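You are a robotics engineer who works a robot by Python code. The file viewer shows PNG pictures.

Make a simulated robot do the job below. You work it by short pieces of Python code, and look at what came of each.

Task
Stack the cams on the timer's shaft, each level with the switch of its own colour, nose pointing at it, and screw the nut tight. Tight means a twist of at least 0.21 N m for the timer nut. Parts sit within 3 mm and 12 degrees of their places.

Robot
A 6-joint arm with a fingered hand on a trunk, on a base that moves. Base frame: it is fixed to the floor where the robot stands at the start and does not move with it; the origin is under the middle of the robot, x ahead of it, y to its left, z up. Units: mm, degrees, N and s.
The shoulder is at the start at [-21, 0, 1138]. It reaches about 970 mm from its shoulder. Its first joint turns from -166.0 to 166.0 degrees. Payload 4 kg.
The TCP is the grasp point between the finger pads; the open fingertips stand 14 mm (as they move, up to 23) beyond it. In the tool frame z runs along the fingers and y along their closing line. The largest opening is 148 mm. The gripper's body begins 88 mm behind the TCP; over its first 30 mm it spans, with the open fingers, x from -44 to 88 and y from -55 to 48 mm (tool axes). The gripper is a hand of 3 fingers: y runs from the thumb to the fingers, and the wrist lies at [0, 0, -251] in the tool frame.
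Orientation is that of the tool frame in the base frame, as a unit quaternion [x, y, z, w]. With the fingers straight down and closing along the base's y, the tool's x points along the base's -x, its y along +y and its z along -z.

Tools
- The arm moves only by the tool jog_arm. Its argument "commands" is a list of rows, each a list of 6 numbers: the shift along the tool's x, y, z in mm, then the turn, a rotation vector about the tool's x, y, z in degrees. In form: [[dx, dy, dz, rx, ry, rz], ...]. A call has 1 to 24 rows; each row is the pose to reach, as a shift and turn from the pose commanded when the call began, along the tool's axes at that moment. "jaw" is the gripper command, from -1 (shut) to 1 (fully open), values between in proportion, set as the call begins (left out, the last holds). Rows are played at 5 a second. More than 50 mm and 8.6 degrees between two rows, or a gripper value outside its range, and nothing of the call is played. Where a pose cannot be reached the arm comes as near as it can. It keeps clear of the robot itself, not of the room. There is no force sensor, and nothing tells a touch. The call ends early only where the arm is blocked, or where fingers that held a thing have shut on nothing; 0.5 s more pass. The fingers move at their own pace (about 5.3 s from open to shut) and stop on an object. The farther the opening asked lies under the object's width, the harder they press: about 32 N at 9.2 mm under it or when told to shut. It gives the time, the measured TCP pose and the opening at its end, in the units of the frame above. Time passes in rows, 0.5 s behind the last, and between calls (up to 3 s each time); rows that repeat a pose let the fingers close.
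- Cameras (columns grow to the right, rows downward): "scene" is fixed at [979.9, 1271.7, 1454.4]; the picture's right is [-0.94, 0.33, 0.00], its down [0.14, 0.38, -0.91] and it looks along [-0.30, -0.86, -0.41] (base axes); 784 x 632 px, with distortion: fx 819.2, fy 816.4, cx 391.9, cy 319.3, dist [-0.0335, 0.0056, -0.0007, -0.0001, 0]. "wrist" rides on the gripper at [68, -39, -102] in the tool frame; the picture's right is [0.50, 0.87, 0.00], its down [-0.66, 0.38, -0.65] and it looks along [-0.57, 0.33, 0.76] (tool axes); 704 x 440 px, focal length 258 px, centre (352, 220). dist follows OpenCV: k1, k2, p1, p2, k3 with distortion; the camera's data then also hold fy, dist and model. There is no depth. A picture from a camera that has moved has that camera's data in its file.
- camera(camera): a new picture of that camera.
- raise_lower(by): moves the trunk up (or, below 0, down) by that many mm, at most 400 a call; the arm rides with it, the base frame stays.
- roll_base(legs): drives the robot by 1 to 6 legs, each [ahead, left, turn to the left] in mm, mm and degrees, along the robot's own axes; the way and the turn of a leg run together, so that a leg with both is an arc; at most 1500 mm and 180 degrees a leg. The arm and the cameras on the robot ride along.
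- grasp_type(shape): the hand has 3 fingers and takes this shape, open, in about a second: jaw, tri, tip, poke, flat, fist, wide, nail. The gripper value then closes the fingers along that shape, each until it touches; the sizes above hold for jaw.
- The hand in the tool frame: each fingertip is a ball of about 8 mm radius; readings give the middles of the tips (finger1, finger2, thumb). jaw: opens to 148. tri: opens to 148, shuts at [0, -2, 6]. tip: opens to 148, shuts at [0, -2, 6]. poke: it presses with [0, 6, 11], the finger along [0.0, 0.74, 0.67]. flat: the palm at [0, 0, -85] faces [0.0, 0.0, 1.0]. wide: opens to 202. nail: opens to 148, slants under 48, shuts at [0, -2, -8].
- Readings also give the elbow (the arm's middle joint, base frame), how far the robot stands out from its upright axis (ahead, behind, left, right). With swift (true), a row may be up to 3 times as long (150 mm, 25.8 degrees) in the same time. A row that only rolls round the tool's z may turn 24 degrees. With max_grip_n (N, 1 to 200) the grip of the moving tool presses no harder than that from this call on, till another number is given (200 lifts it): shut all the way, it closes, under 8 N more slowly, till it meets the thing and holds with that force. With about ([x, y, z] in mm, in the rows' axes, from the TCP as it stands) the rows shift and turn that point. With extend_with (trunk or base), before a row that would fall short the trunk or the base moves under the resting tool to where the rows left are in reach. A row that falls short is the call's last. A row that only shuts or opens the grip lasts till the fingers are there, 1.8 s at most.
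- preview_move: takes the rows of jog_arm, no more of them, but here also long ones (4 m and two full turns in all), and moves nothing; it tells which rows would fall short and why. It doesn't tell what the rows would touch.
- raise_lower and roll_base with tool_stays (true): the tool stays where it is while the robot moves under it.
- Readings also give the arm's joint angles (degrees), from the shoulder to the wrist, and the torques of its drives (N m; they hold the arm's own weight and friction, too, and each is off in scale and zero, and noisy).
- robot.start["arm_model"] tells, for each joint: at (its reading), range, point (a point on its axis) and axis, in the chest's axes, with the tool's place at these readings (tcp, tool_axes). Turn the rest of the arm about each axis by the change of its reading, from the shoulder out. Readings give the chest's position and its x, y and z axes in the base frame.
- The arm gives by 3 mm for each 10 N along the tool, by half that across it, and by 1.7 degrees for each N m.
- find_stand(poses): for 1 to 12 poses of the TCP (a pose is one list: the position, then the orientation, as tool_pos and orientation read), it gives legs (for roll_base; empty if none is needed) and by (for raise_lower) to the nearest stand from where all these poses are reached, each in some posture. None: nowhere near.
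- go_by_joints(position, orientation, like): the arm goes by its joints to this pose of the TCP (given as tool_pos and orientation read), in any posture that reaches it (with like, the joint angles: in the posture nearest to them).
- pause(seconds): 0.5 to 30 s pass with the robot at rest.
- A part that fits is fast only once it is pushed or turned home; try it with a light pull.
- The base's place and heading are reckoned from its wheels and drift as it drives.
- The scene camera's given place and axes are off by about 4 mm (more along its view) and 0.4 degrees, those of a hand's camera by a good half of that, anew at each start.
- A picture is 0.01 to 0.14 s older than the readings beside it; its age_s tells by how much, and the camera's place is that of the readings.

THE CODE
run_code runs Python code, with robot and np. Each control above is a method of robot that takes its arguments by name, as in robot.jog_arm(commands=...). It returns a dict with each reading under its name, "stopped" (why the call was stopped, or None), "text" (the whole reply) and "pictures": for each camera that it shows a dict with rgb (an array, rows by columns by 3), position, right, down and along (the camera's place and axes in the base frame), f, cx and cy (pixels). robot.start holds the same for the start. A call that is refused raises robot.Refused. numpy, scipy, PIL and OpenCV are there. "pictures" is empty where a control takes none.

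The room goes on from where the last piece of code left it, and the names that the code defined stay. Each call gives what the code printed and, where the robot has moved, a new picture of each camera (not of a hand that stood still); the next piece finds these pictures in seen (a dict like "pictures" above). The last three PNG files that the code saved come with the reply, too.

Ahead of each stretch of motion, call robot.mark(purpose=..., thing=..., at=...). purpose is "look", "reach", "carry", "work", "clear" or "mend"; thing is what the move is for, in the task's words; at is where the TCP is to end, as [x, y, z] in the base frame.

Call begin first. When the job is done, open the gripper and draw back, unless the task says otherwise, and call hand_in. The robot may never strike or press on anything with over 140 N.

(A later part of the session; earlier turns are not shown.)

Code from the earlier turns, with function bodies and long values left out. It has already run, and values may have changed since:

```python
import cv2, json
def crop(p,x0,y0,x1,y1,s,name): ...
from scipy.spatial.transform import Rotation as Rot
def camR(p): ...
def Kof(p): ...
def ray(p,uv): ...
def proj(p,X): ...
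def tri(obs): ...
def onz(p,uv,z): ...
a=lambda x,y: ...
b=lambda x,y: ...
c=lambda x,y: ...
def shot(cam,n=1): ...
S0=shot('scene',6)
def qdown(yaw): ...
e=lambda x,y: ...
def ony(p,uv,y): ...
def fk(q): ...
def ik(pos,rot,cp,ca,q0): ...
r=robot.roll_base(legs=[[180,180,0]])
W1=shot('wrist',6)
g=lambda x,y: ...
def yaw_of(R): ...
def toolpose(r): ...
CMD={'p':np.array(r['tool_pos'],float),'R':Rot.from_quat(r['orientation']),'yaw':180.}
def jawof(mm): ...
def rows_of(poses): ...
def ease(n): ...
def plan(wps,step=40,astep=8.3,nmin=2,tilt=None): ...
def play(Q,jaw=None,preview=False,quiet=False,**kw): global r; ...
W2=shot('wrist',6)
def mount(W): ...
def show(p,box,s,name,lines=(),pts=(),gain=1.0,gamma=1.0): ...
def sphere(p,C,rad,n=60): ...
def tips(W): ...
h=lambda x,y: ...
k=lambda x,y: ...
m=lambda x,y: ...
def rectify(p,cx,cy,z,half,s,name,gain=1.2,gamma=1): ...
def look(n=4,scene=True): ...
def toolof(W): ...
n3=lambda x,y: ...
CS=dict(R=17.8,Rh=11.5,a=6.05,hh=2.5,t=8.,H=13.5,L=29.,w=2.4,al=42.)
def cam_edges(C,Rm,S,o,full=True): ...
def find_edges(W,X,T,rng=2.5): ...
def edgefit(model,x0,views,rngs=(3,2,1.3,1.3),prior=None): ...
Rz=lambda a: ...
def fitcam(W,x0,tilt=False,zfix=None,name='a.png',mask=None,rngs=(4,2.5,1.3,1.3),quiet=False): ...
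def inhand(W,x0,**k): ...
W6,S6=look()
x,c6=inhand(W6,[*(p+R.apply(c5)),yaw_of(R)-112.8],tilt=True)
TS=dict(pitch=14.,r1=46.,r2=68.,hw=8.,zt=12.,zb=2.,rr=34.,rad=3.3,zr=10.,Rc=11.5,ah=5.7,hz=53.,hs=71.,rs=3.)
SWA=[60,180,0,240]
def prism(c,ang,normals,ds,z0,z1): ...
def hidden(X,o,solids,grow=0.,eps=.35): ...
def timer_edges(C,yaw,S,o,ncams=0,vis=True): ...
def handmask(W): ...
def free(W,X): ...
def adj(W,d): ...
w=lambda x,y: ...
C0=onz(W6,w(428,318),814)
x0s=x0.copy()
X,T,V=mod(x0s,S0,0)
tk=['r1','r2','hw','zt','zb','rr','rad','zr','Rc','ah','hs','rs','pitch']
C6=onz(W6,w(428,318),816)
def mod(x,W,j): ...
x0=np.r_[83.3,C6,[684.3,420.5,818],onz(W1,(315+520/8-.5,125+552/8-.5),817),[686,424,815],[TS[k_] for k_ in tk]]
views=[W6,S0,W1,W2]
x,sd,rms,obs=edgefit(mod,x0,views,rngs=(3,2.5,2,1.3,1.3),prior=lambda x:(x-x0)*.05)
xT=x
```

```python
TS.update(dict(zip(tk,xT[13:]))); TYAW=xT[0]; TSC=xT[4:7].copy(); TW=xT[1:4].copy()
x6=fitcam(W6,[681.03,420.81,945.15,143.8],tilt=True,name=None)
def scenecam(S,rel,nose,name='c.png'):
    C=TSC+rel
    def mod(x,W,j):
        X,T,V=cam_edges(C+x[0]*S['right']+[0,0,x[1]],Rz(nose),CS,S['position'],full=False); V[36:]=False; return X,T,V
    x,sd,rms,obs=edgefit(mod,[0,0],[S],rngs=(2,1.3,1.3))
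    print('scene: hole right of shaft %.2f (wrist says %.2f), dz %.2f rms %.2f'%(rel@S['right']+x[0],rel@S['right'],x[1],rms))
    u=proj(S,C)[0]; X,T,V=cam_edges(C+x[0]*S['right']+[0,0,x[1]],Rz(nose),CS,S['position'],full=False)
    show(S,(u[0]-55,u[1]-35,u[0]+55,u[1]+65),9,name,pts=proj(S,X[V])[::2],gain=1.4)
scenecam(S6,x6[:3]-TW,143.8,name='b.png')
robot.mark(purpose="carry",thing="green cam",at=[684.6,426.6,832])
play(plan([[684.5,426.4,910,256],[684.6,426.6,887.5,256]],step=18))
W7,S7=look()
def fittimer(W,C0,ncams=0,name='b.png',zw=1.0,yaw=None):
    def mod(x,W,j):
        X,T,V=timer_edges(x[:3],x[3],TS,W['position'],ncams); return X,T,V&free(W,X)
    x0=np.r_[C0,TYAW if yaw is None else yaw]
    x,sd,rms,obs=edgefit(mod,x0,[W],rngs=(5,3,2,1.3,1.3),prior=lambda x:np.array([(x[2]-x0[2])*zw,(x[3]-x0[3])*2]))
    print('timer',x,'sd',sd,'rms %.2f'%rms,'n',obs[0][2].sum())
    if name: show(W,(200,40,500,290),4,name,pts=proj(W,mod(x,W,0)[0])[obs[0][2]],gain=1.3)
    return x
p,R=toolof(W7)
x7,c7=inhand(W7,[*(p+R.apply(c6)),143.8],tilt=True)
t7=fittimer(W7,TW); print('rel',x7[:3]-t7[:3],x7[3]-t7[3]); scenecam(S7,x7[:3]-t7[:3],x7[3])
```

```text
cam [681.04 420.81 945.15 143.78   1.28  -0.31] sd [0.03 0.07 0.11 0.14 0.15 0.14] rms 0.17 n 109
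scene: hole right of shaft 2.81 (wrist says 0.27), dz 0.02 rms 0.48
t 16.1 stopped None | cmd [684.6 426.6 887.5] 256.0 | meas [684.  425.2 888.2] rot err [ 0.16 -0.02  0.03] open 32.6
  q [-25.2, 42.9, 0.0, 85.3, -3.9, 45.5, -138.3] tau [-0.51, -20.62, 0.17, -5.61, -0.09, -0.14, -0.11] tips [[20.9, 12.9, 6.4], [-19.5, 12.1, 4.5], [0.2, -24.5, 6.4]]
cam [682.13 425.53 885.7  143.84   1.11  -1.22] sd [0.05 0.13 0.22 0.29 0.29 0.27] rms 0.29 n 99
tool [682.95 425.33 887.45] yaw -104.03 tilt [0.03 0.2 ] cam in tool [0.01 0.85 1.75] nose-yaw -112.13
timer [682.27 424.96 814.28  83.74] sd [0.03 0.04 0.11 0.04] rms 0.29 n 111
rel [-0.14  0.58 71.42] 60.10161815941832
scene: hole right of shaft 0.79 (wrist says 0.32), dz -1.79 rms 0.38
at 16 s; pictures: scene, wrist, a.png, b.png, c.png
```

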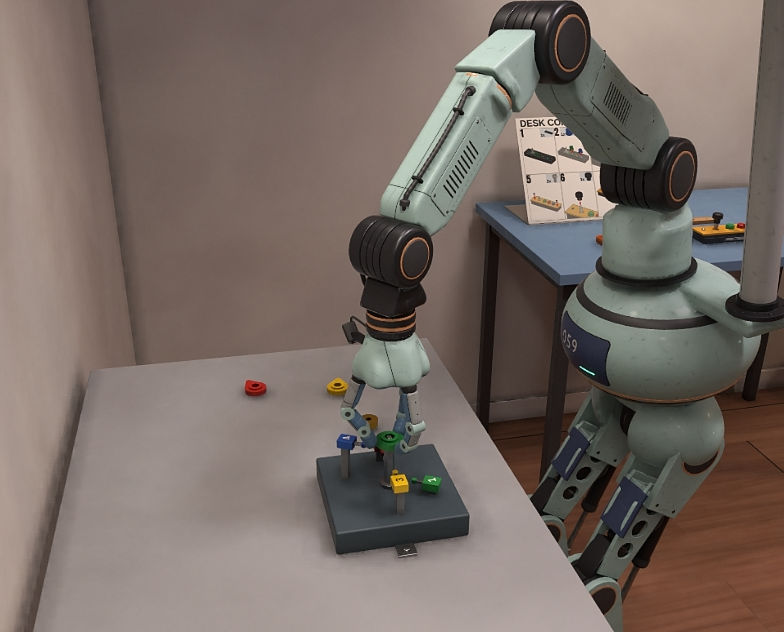

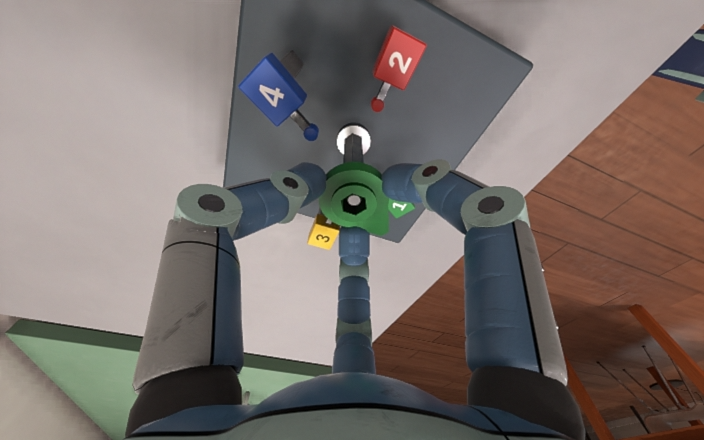

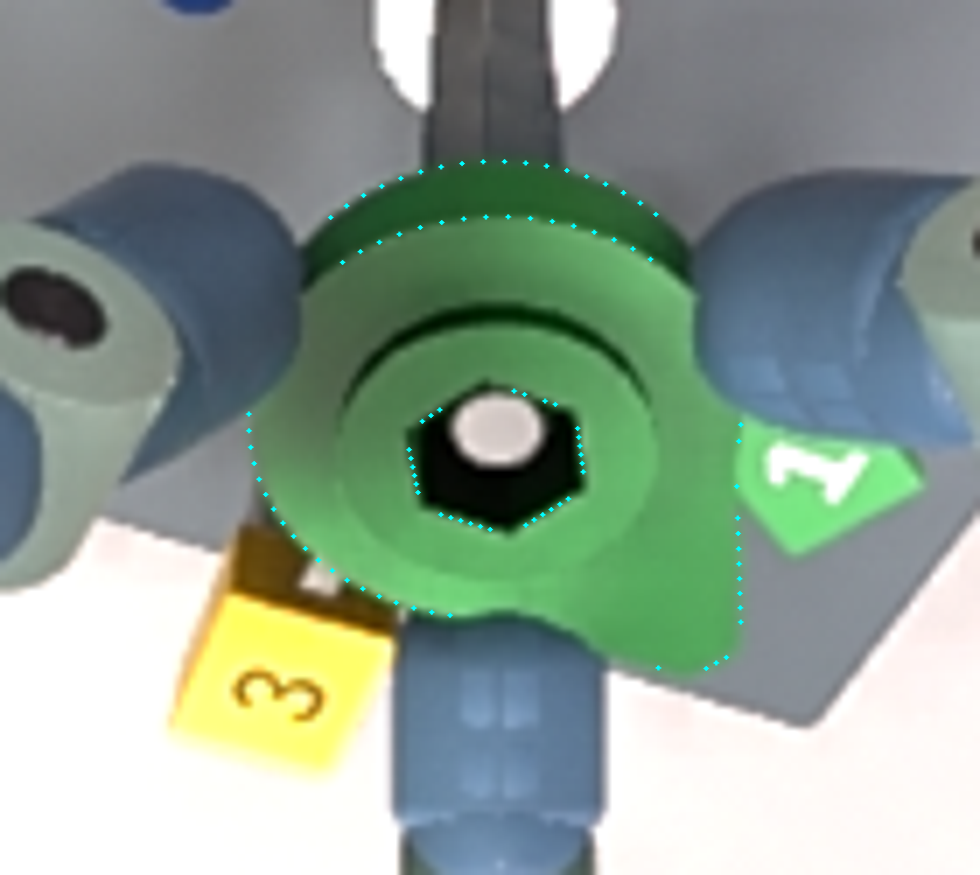

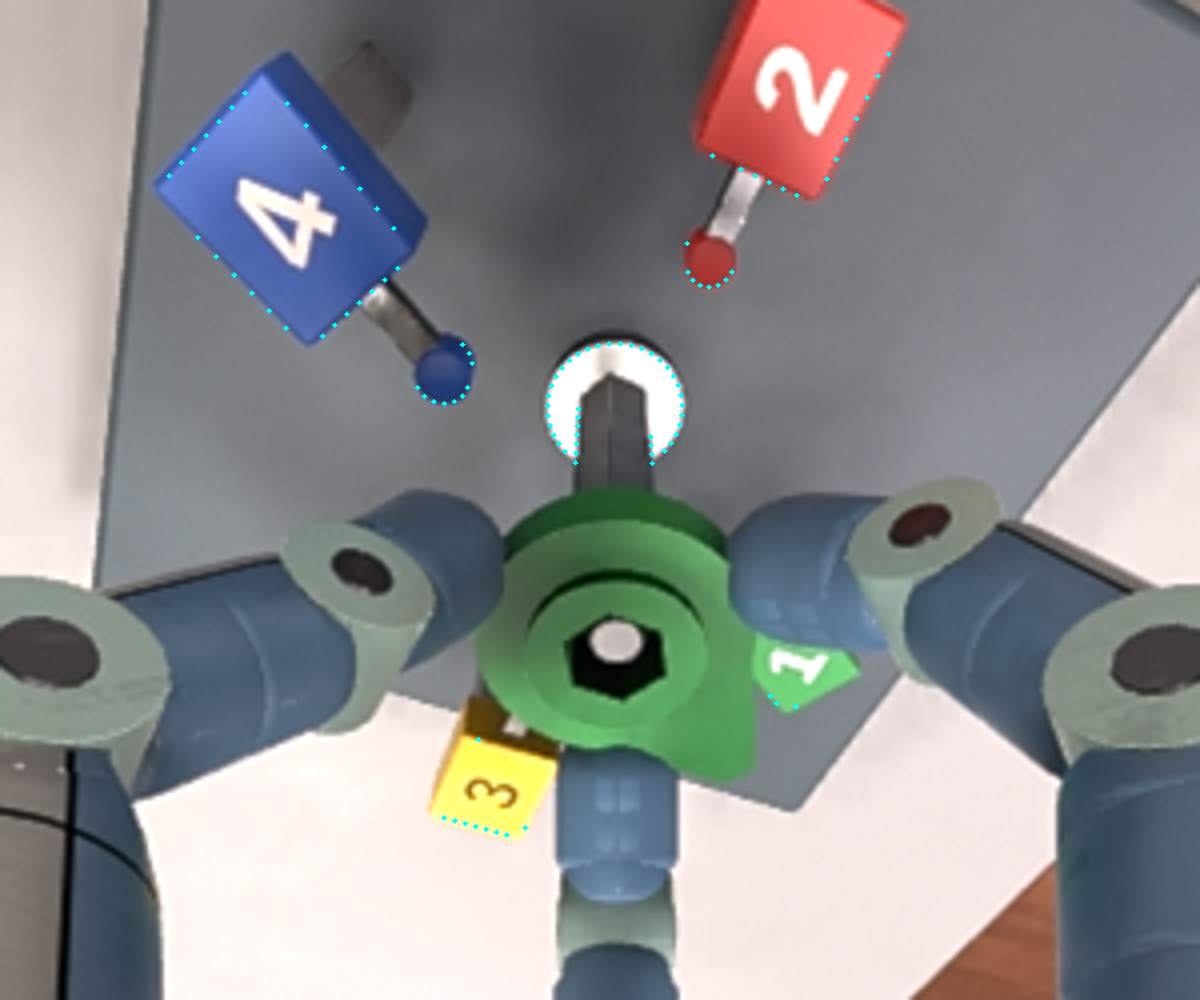

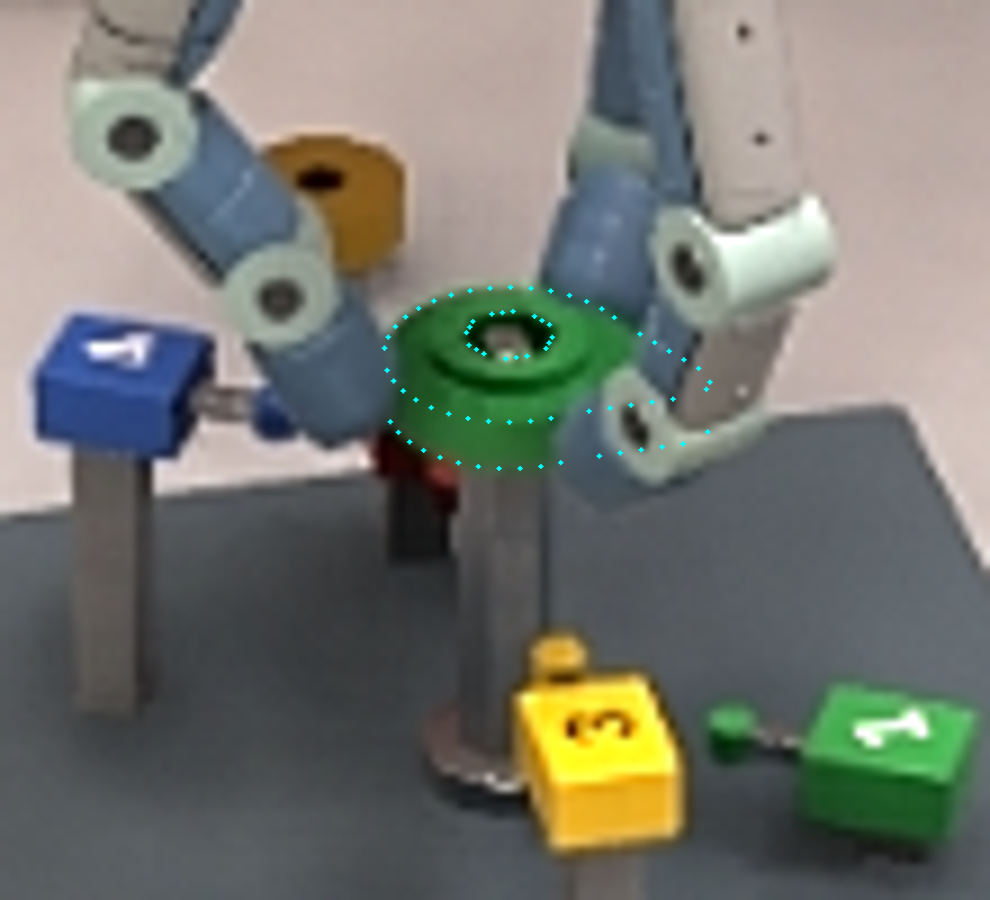

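```python
play(plan([[684.8,425.9,883,256],[684.8,425.9,871,257]],step=5))
W8,S8=look()
p,R=toolof(W8)
x8,c8=inhand(W8,[*(p+R.apply(c7)),144.8],tilt=True)
t8=fittimer(W8,TW); print('rel',x8[:3]-t8[:3],x8[3]-t8[3]); scenecam(S8,x8[:3]-t8[:3],x8[3])
```

```text
t 17.8 stopped None | cmd [684.8 425.9 871. ] 257.0 | meas [684.9 423.8 873. ] rot err [ 0.16 -0.02  0.09] open 32.6
  q [-25.0, 44.5, 0.0, 85.3, -3.9, 43.9, -139.5] tau [-0.91, -21.65, 0.05, -5.8, -0.08, -0.19, -0.07] tips [[19.9, 12.5, 6.2], [-19.5, 12.1, 4.5], [0.2, -24.5, 6.4]]
cam [683.01 422.71 869.12 145.27   1.48  -1.09] sd [0.04 0.11 0.17 0.21 0.22 0.22] rms 0.24 n 98
tool [683.84 422.56 870.8 ] yaw -102.88 tilt [0.08 0.18] cam in tool [0.04 0.85 1.68] nose-yaw -111.84
timer [682.58 423.7  816.11  83.71] sd [0.05 0.06 0.13 0.06] rms 0.45 n 113
rel [ 0.42 -0.99 53.01] 61.565333308239104
scene: hole right of shaft 0.61 (wrist says -0.73), dz 2.67 rms 0.39
at 18 s; pictures: scene, wrist, a.png, b.png, c.png
```

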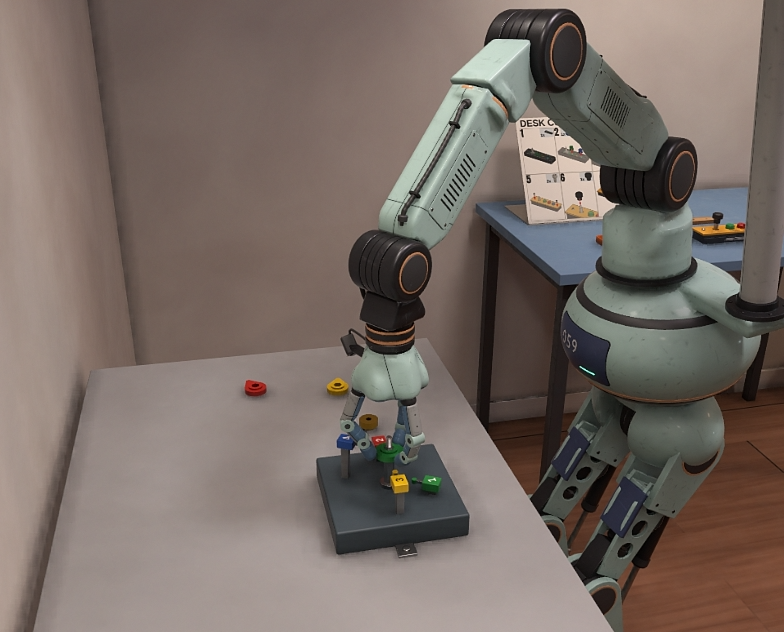

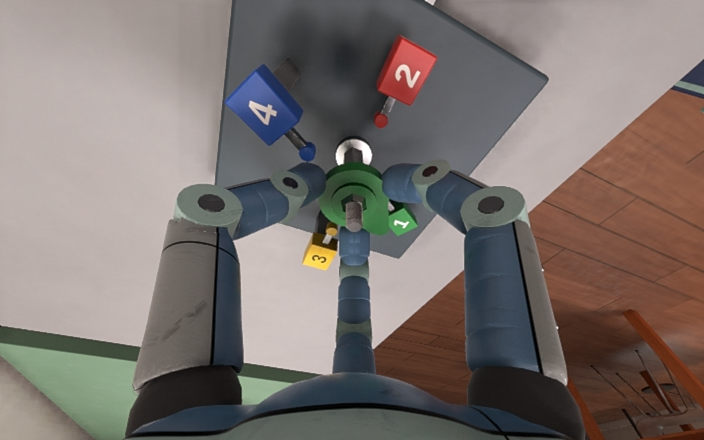

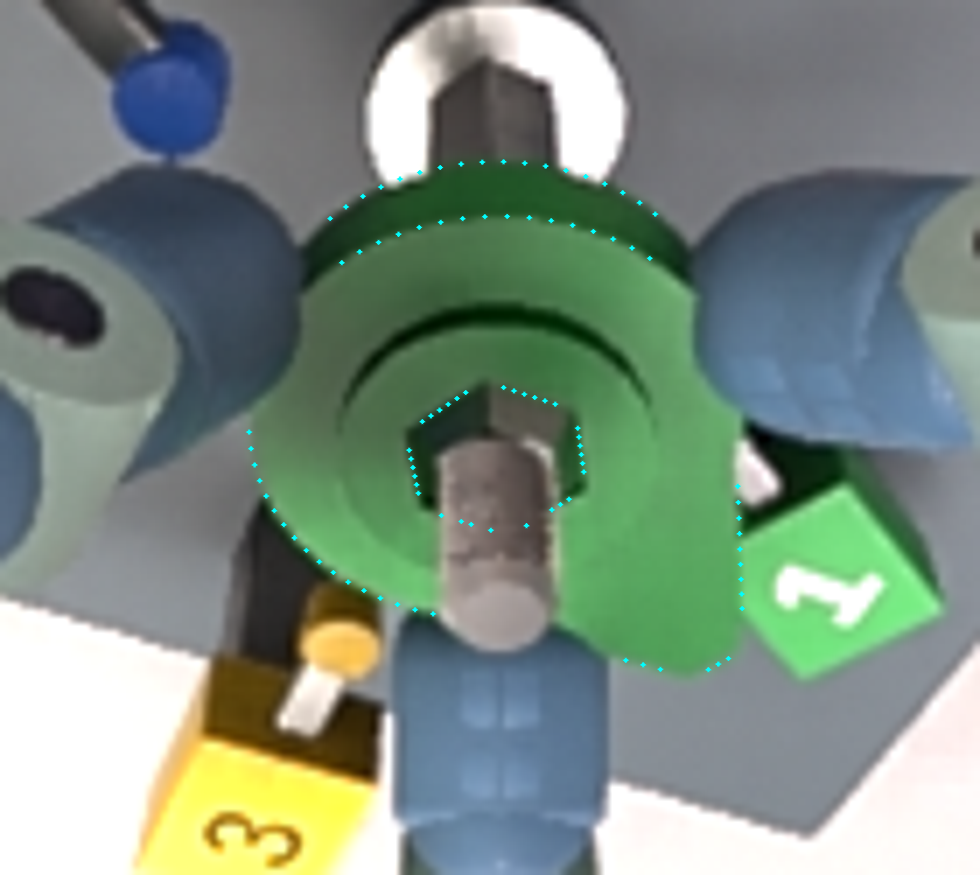

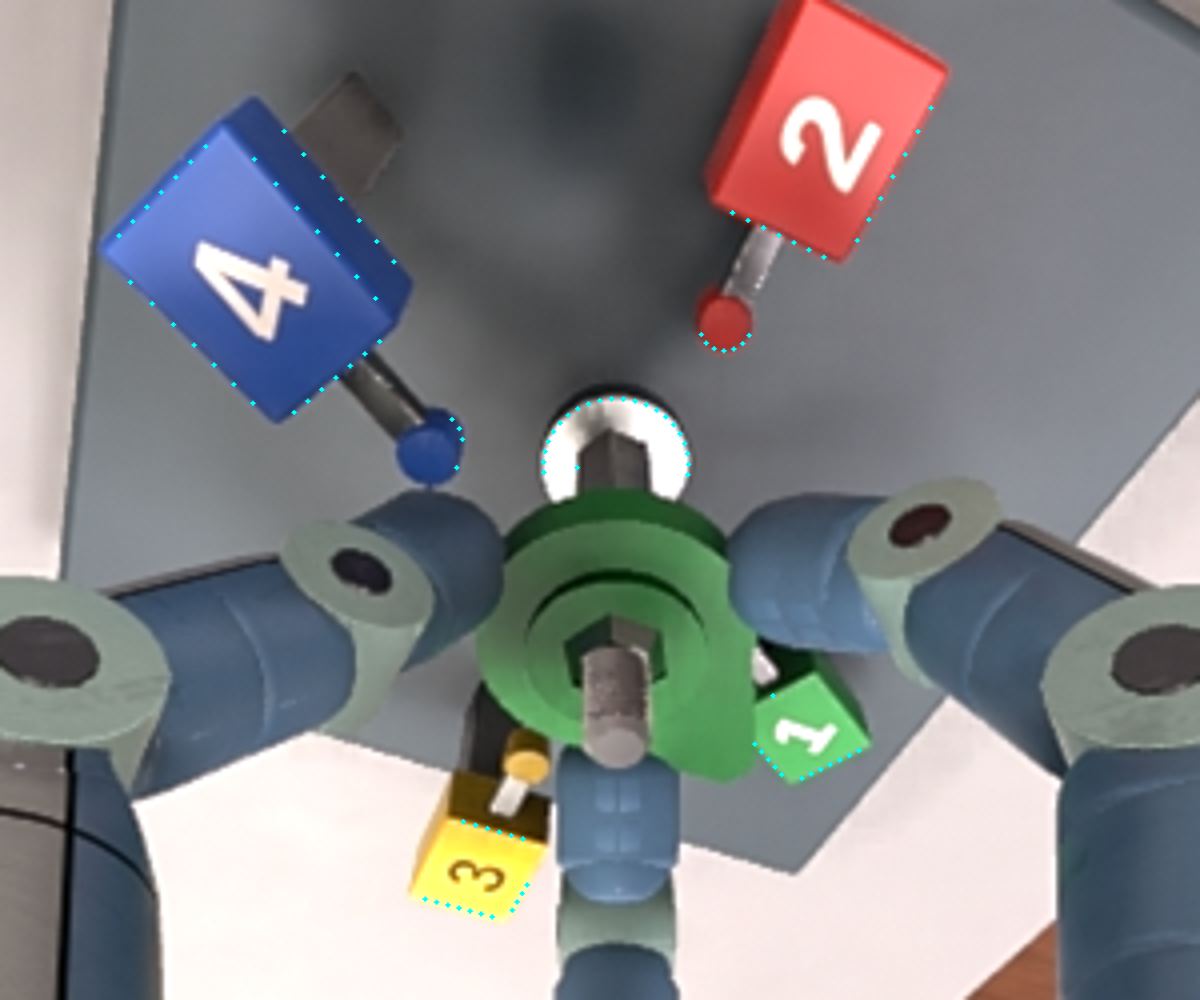

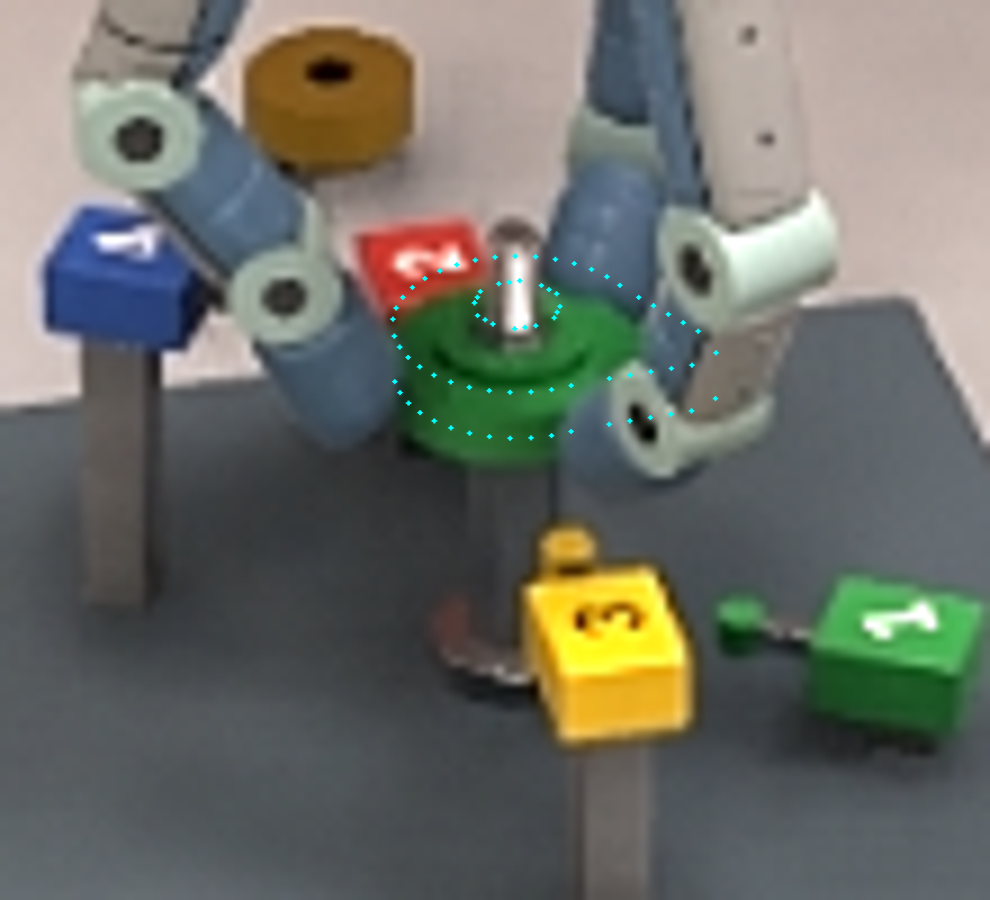

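```python
play(plan([[684.8,426.0,864,258],[684.8,426.0,831,258]],step=9))
W9,S9=look()
p,R=toolof(W9)
nostud=lambda u:~((np.abs(u[:,0]-353)<17)&(u[:,1]>185))
x9,c9=inhand(W9,[*(p+R.apply(c8)),146],tilt=True,mask=nostud)
t9=fittimer(W9,TW+[0,-.5,1]); print('rel',x9[:3]-t9[:3],x9[3]-t9[3]); show(S9,(330,410,450,520),9,'c.png',gain=1.4)
```

```text
t 19.7 stopped None | cmd [684.8 426.  831. ] 258.0 | meas [684.1 424.5 833.6] rot err [ 0.16 -0.02 -0.09] open 32.7
  q [-24.8, 48.6, 0.0, 84.6, -4.2, 40.5, -140.1] tau [-0.72, -20.02, 0.3, -5.04, -0.07, -0.05, -0.05] tips [[21.2, 13.2, 5.2], [-18.9, 13.3, 5.6], [0.2, -24.5, 6.4]]
cam [684.28 423.09 832.75 146.27   0.3   -0.11] sd [0.05 0.11 0.19 0.21 0.24 0.25] rms 0.21 n 67
tool [684.99 423.59 833.38] yaw -102.24 tilt [0.14 0.18] cam in tool [0.65 0.59 0.62] nose-yaw -111.49
timer [684.11 424.02 817.24  83.73] sd [0.04 0.05 0.07 0.03] rms 0.40 n 100
rel [ 0.17 -0.93 15.51] 62.54838960231315
at 20 s; pictures: scene, wrist, a.png, b.png, c.png
```

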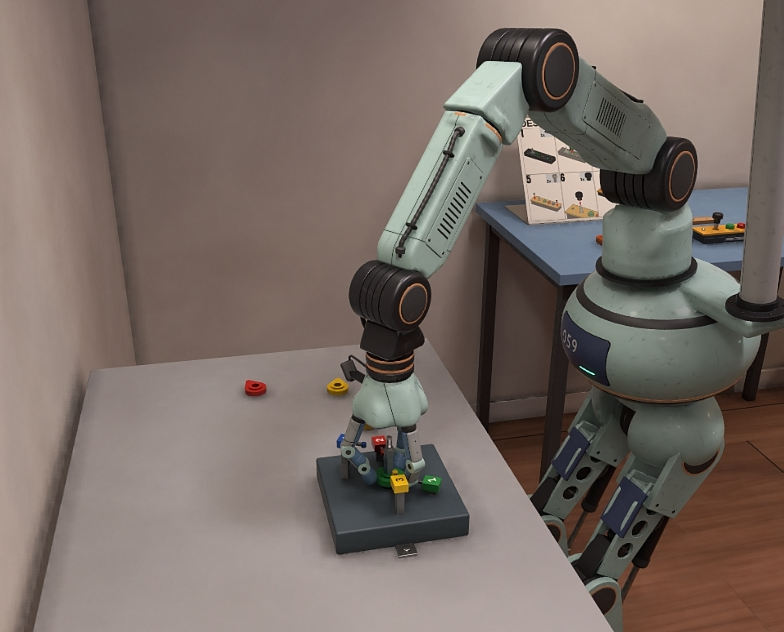

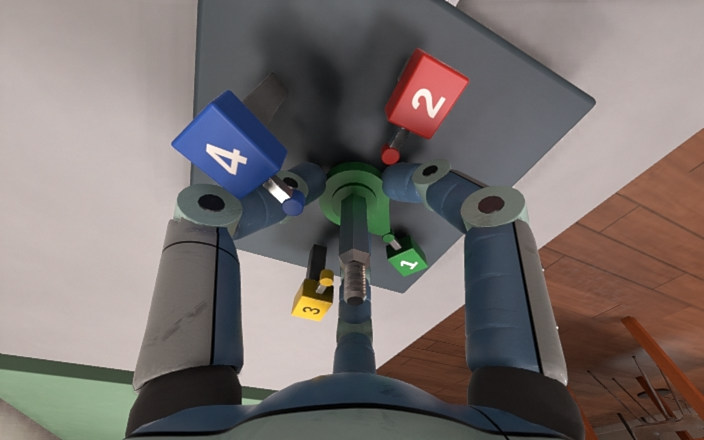

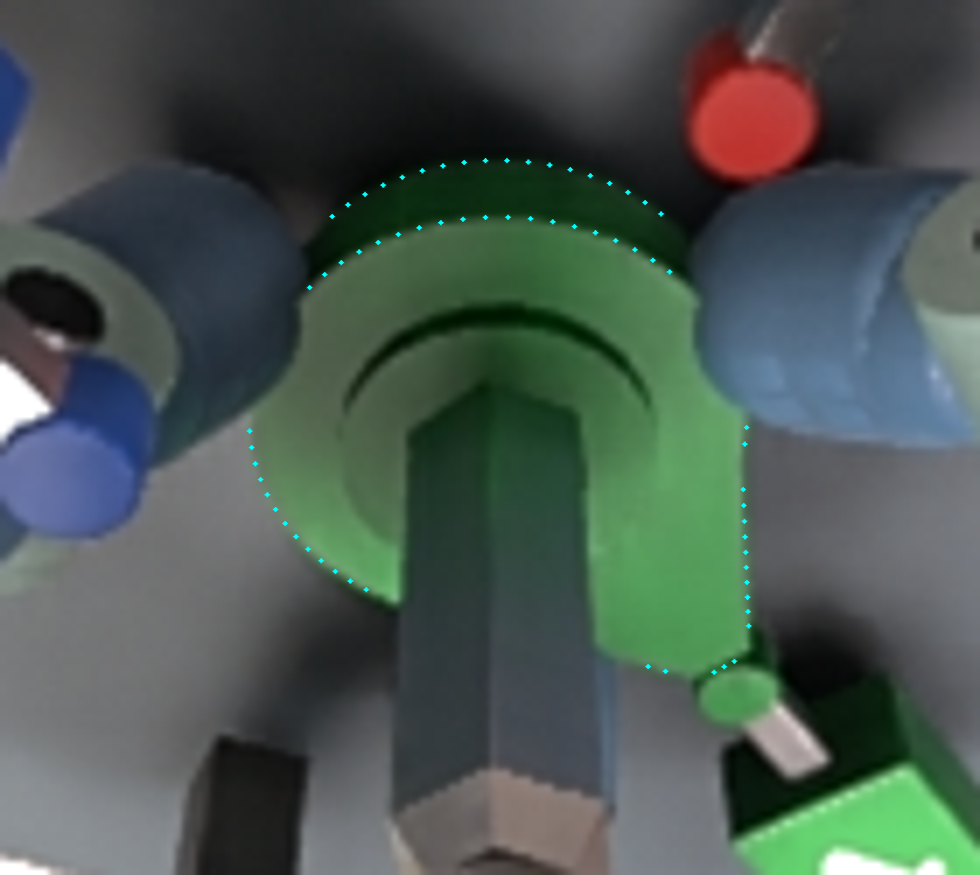

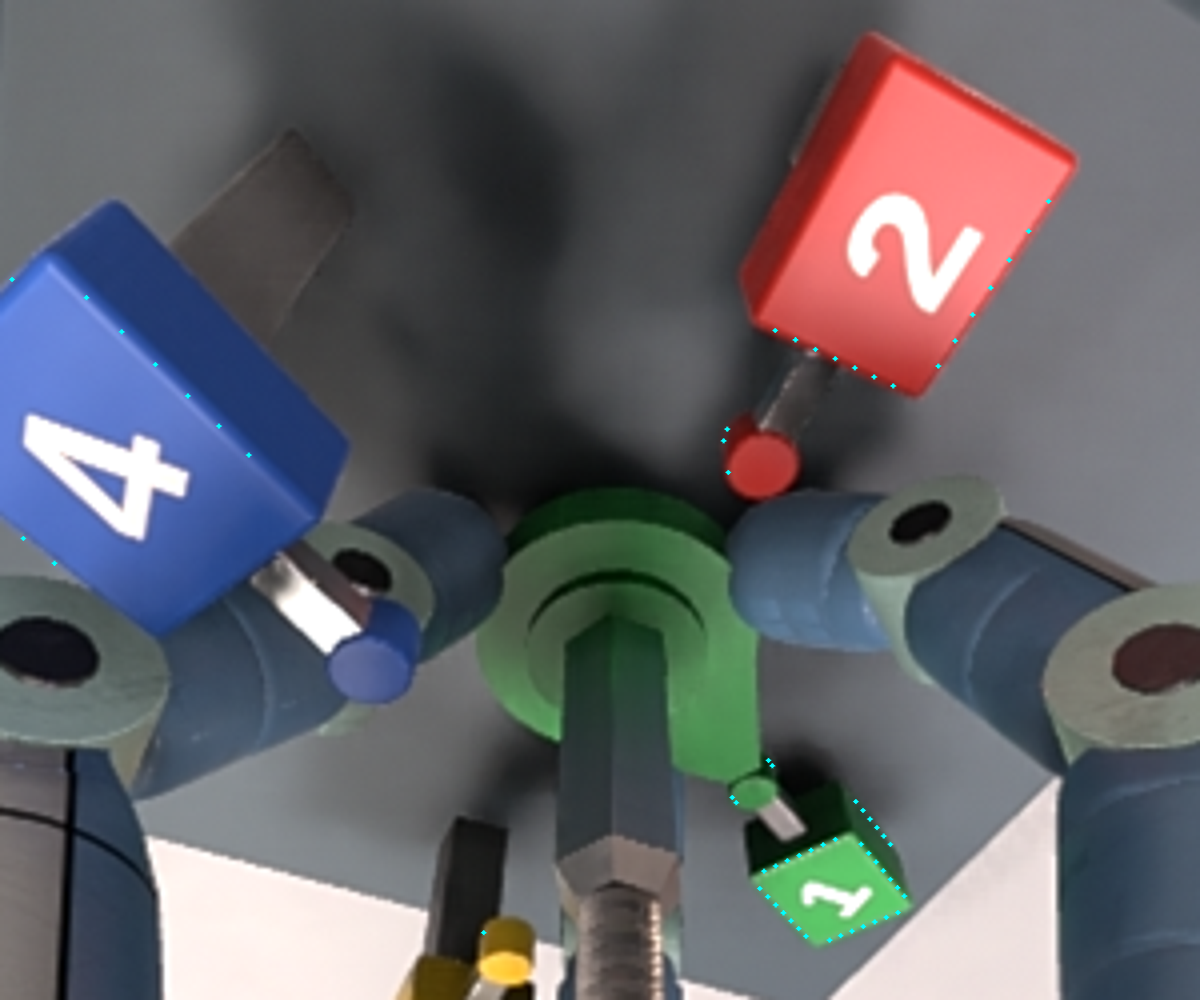

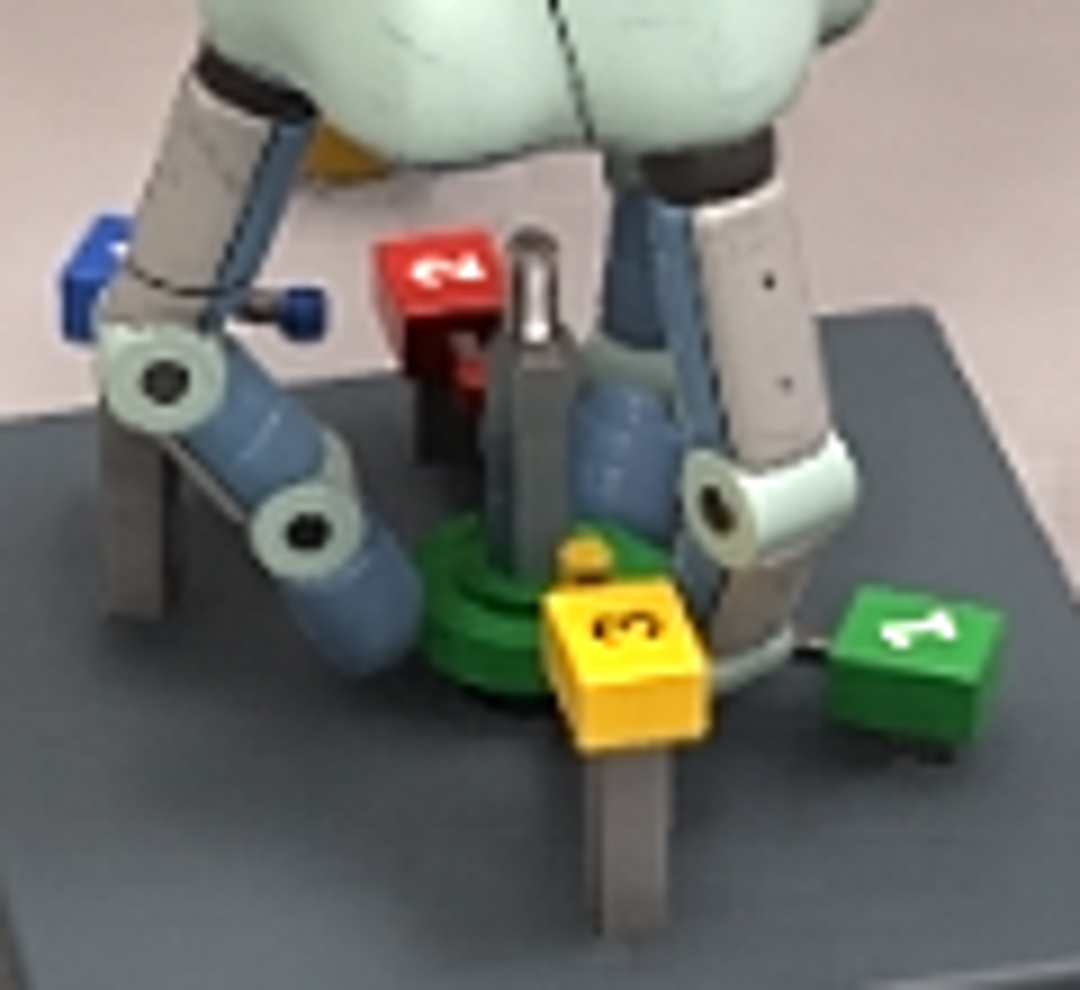

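```python
def here(): return [*CMD['p'],CMD['yaw']]
robot.mark(purpose="clear",thing="green cam",at=[684.8,426,915])
play(np.array([here()]),jaw=jawof(46))
Q1=np.array([[684.8,426,z,258] for z in (837,850,870,895)])
save=dict(CMD); CMD.update(p=np.array([684.8,426,895.]))
Q2=plan([[684.8,426,920,258],[715,330,932,250],[785,90,880,231],[796,58.2,817,228.5]],step=40); CMD.update(save)
Q=np.r_[Q1,Q2[1:]]; print(Q); print(play(Q,preview=True))
if r['opening']>41:
    robot.mark(purpose="reach",thing="red cam",at=[796,58,794])
    play(Q,jaw=jawof(52))
    W10,S10=look()
    show(W10,(270,110,440,280),6,'a.png',gain=1.4); show(S10,(330,410,450,520),9,'c.png',gain=1.4)
```

```text
t 20.7 stopped None | cmd [684.8 426.  831. ] 258.0 | meas [684.6 423.8 834.1] rot err [ 0.16 -0.02 -0.09] open 46.8
  q [-24.8, 48.7, 0.0, 84.7, -4.2, 40.4, -140.1] tau [-0.91, -21.9, 0.14, -5.39, -0.05, -0.11, -0.1] tips [[27.0, 16.0, 6.3], [-25.7, 15.8, 5.4], [-0.2, -31.1, 6.4]]
[[684.8  426.   837.   258.  ]
 [684.8  426.   850.   258.  ]
 [684.8  426.   870.   258.  ]
 [684.8  426.   895.   258.  ]
 [685.53 423.72 922.5  257.81]
 [694.01 397.08 928.2  255.57]
 [705.45 360.79 931.16 252.54]
 [716.72 324.34 931.95 249.54]
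 [727.53 287.8  929.79 246.6 ]
 [738.04 251.36 925.54 243.69]
 [748.4  215.09 919.71 240.83]
 [758.67 179.08 912.34 237.99]
 [768.89 143.5  903.05 235.2 ]
 [779.08 108.9  890.64 232.48]
 [788.5   79.45 869.06 230.17]
 [793.06  65.91 844.35 229.1 ]
 [795.18  60.11 826.31 228.65]
 [796.    58.2  817.   228.5 ]]
every row is in reach
fingertips at the last pose, as now bent (base frame): [[766.0, 47.0, 812.0], [802.0, 87.0, 812.0], [820.0, 36.0, 812.0]]
t 24.8 stopped None | cmd [796.   58.2 817. ] 228.5 | meas [795.3  57.1 819.9] rot err [0.06 0.15 0.27] open 52.2
  q [10.6, 59.3, 0.0, 62.5, 1.5, 51.6, -150.3] tau [0.5, -23.75, 0.24, -6.22, -0.13, -0.14, -0.06] tips [[29.0, 17.3, 6.1], [-28.4, 17.5, 5.7], [0.6, -33.6, 5.9]]
at 25 s; pictures: scene, wrist, a.png, c.png
```

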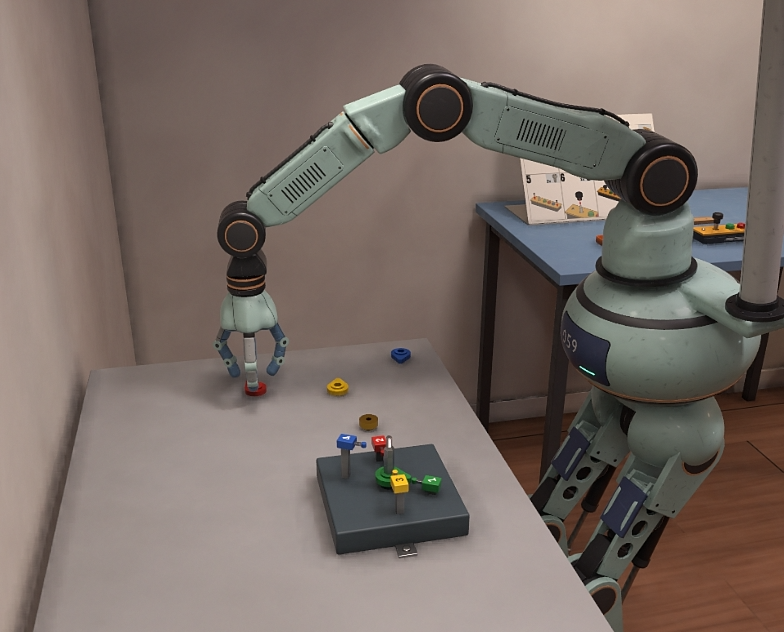

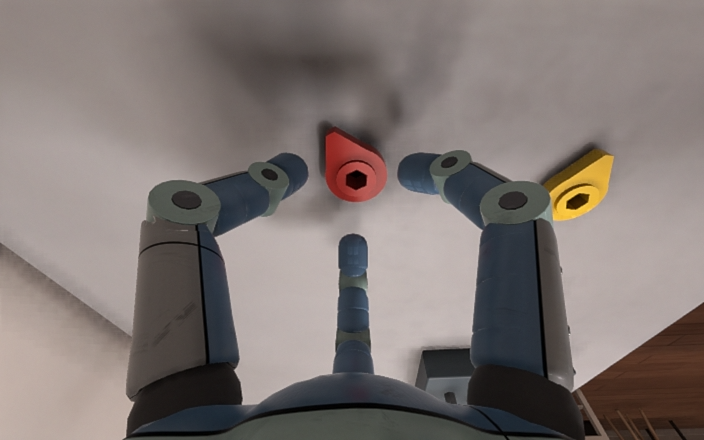

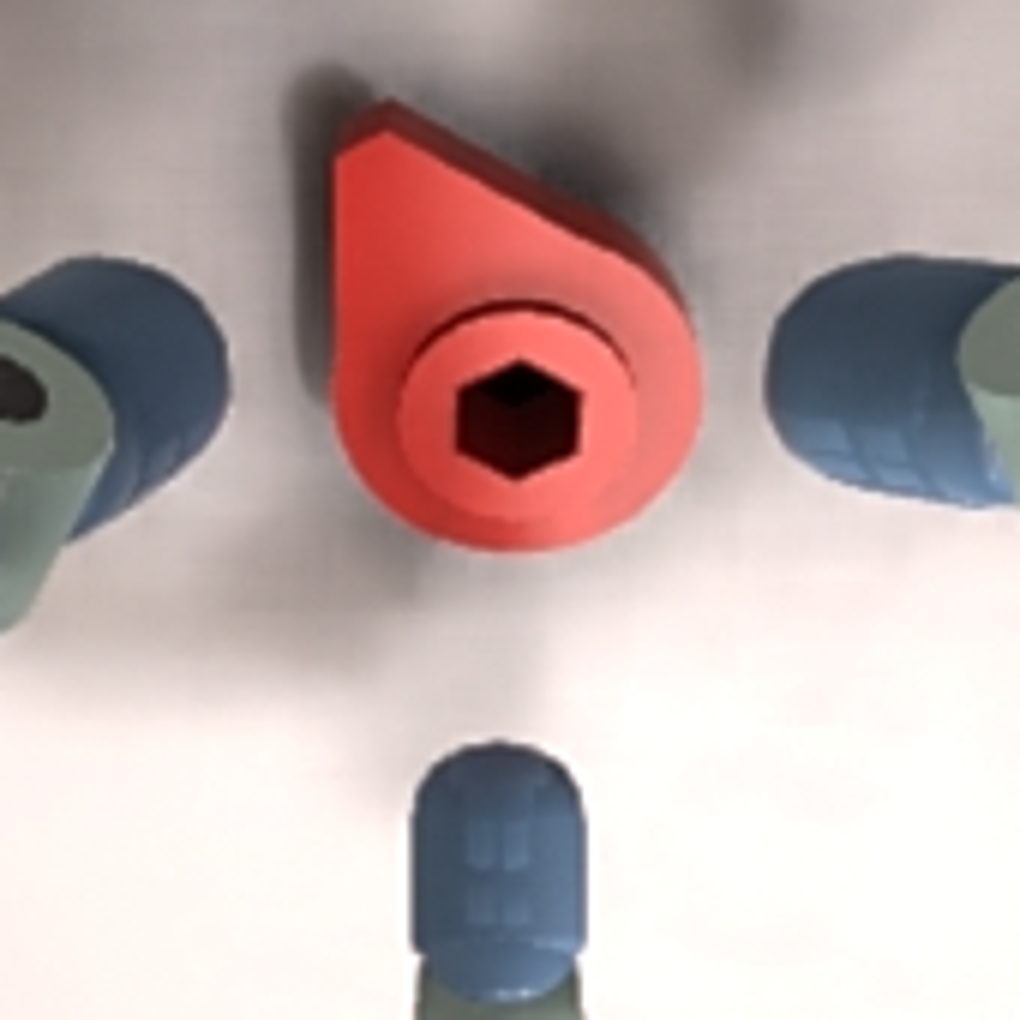

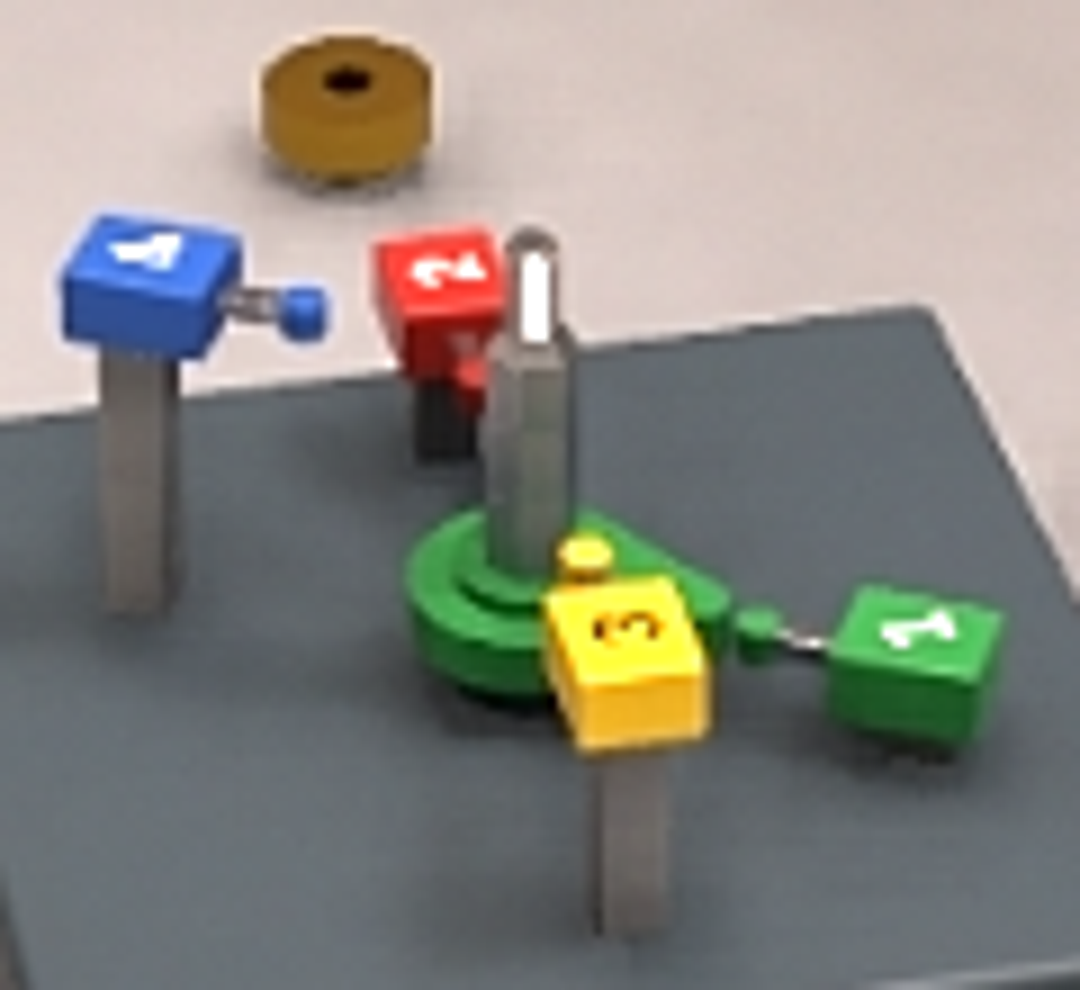

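```python
C=onz(W10,n3(518,421),793)
x10,c10=inhand(W10,[*C,290]); print('cmd',here())
yl=fitcam(W10,[*onz(W10,(578,202),793),255],name='b.png',mask=lambda u:u[:,0]>558)
# better timer shape from the close views
tk=['r1','r2','hw','zt','zb','rr','rad','zr','Rc','ah','hs','rs','pitch']
views=[W6,W7,W8,W9,S0]
def mod(x,W,j):
    X,T,V=timer_edges(x[1+3*j:4+3*j],x[0],dict(TS,**dict(zip(tk,x[16:]))),W['position']); return X,T,V&free(W,X)
x0=np.r_[TYAW,TW,t7[:3],t8[:3],t9[:3],TSC,[TS[k_] for k_ in tk]]
def pr(x):
    Cs=x[1:13].reshape(4,3); return np.r_[(x-x0)*.03,(Cs-Cs.mean(0)).ravel()*1.0,(x[-1]-14)*10]
x,sd,rms,obs=edgefit(mod,x0,views,rngs=(3,2.5,2,1.3),prior=pr)
print(x[0],x[1:16].reshape(5,3),dict(zip(tk,np.round(x[16:],2).tolist())),rms); xT2=x
```

```text
cam [793.85  56.79 793.   287.04] sd [0.02 0.06 0.09 0.1 ] rms 0.18 n 134
tool [795.89  55.41 818.8 ] yaw -131.20 tilt [-0.14 -0.12] cam in tool [ 0.22  2.44 25.8 ] nose-yaw 58.23
cmd [np.float64(796.0), np.float64(58.2), np.float64(817.0), 228.5]
cam [664.04  97.78 793.76 252.63] sd [0.16 0.14 0.16 0.14] rms 0.20 n 117
83.68494570027912 [[682.97 423.85 816.99]
 [682.51 424.07 815.87]
 [682.88 422.88 817.36]
 [684.34 423.15 817.96]
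 [686.61 429.29 824.48]] {'r1': 47.08, 'r2': 68.15, 'hw': 8.58, 'zt': 13.05, 'zb': 1.38, 'rr': 34.41, 'rad': 3.24, 'zr': 9.9, 'Rc': 11.87, 'ah': 5.84, 'hs': 68.66, 'rs': 3.06, 'pitch': 13.99} 0.2996520632034505
at 25 s; pictures: a.png, b.png
```

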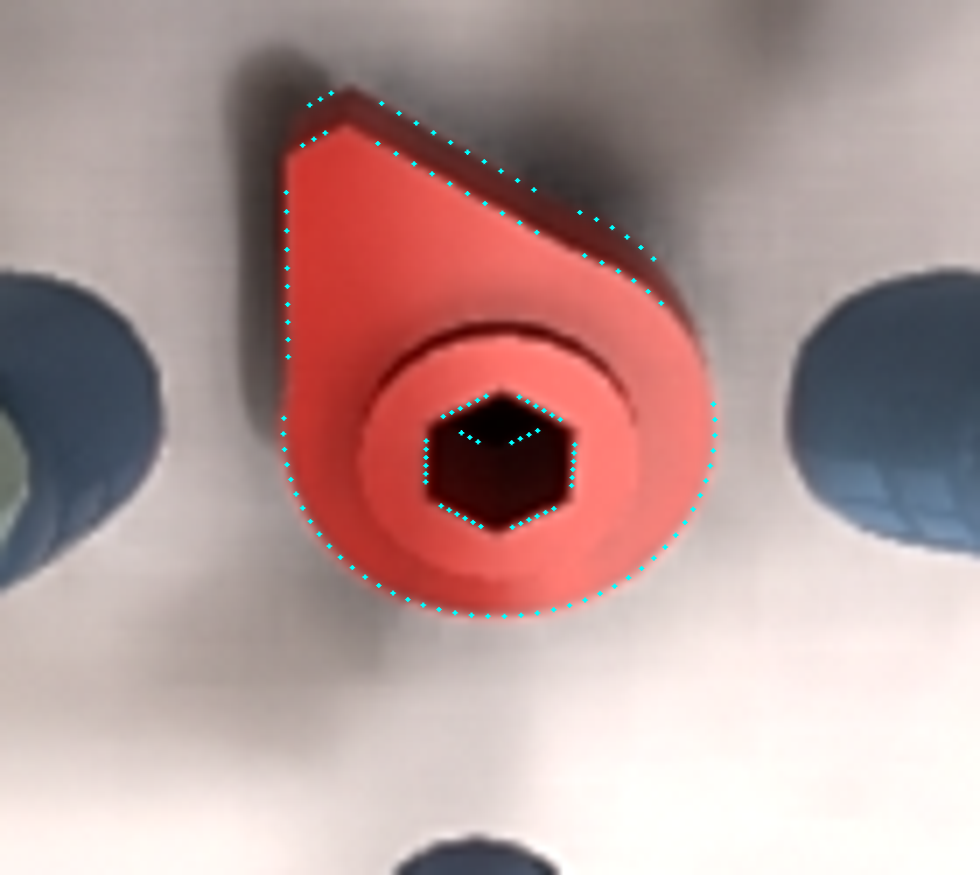

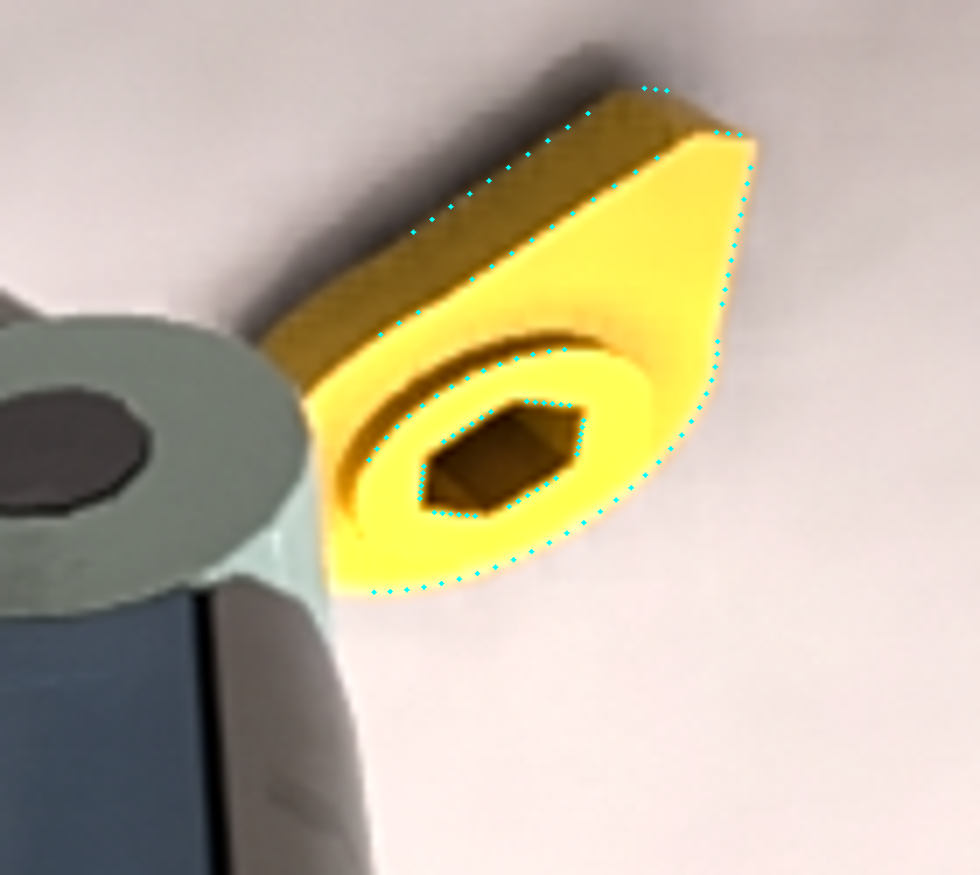

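```python
TS.update(dict(zip(tk,xT2[16:]))); TYAW=xT2[0]; TW=xT2[1:13].reshape(4,3).mean(0); TSC=xT2[13:16].copy()
robot.mark(purpose="reach",thing="red cam",at=[795.4,56.6,793])
play(plan([[795.4,56.6,793.0,224.7]],step=10),jaw=jawof(47))
W11,_=look(2,False); p,R=toolof(W11)
x11,c11=inhand(W11,[*x10[:4]],name=None)
if np.linalg.norm(c11-[-1.4,3,2])<2:
    play(np.array([here()]),jaw=-1,max_grip_n=10)
    W12,S12=look()
    x12,c12=inhand(W12,[*x11[:3],x11[3]-3],tilt=True,rngs=(6,4,2.5,1.3,1.3))
    show(S12,(215,350,295,410),12,'b.png',gain=1.3)
```

```text
t 25.9 stopped None | cmd [795.4  56.6 793. ] 224.7 | meas [796.   56.1 794.9] rot err [-0.17 -0.19  0.22] open 46.8
  q [10.7, 61.5, 0.0, 62.2, 1.5, 49.4, -146.5] tau [0.46, -23.08, 0.17, -5.36, -0.08, -0.11, -0.06] tips [[26.9, 16.0, 5.9], [-27.8, 15.8, 5.8], [-0.2, -31.7, 6.1]]
cam [793.63  58.81 791.27 286.73] sd [0.02 0.06 0.09 0.11] rms 0.21 n 133
tool [795.21  56.03 794.18] yaw -135.14 tilt [ 0.23 -0.15] cam in tool [-0.84  3.1   2.9 ] nose-yaw 61.87
t 27.1 stopped None | cmd [795.4  56.6 793. ] 224.7 | meas [795.8  56.  794.6] rot err [-0.17 -0.19  0.22] open 33.2
  q [10.7, 61.5, 0.0, 62.2, 1.4, 49.4, -146.5] tau [0.38, -23.0, 0.12, -6.33, -0.04, -0.29, -0.07] tips [[20.4, 13.0, 6.5], [-20.0, 11.0, 5.0], [0.1, -23.6, 5.0]]
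cam [793.55  59.03 791.71 280.85   0.26  -1.03] sd [0.04 0.08 0.12 0.12 0.19 0.2 ] rms 0.19 n 103
tool [795.02  55.99 793.84] yaw -135.14 tilt [ 0.18 -0.17] cam in tool [-1.09  3.2   2.11] nose-yaw 55.99
at 27 s; pictures: scene, wrist, a.png, b.png
```

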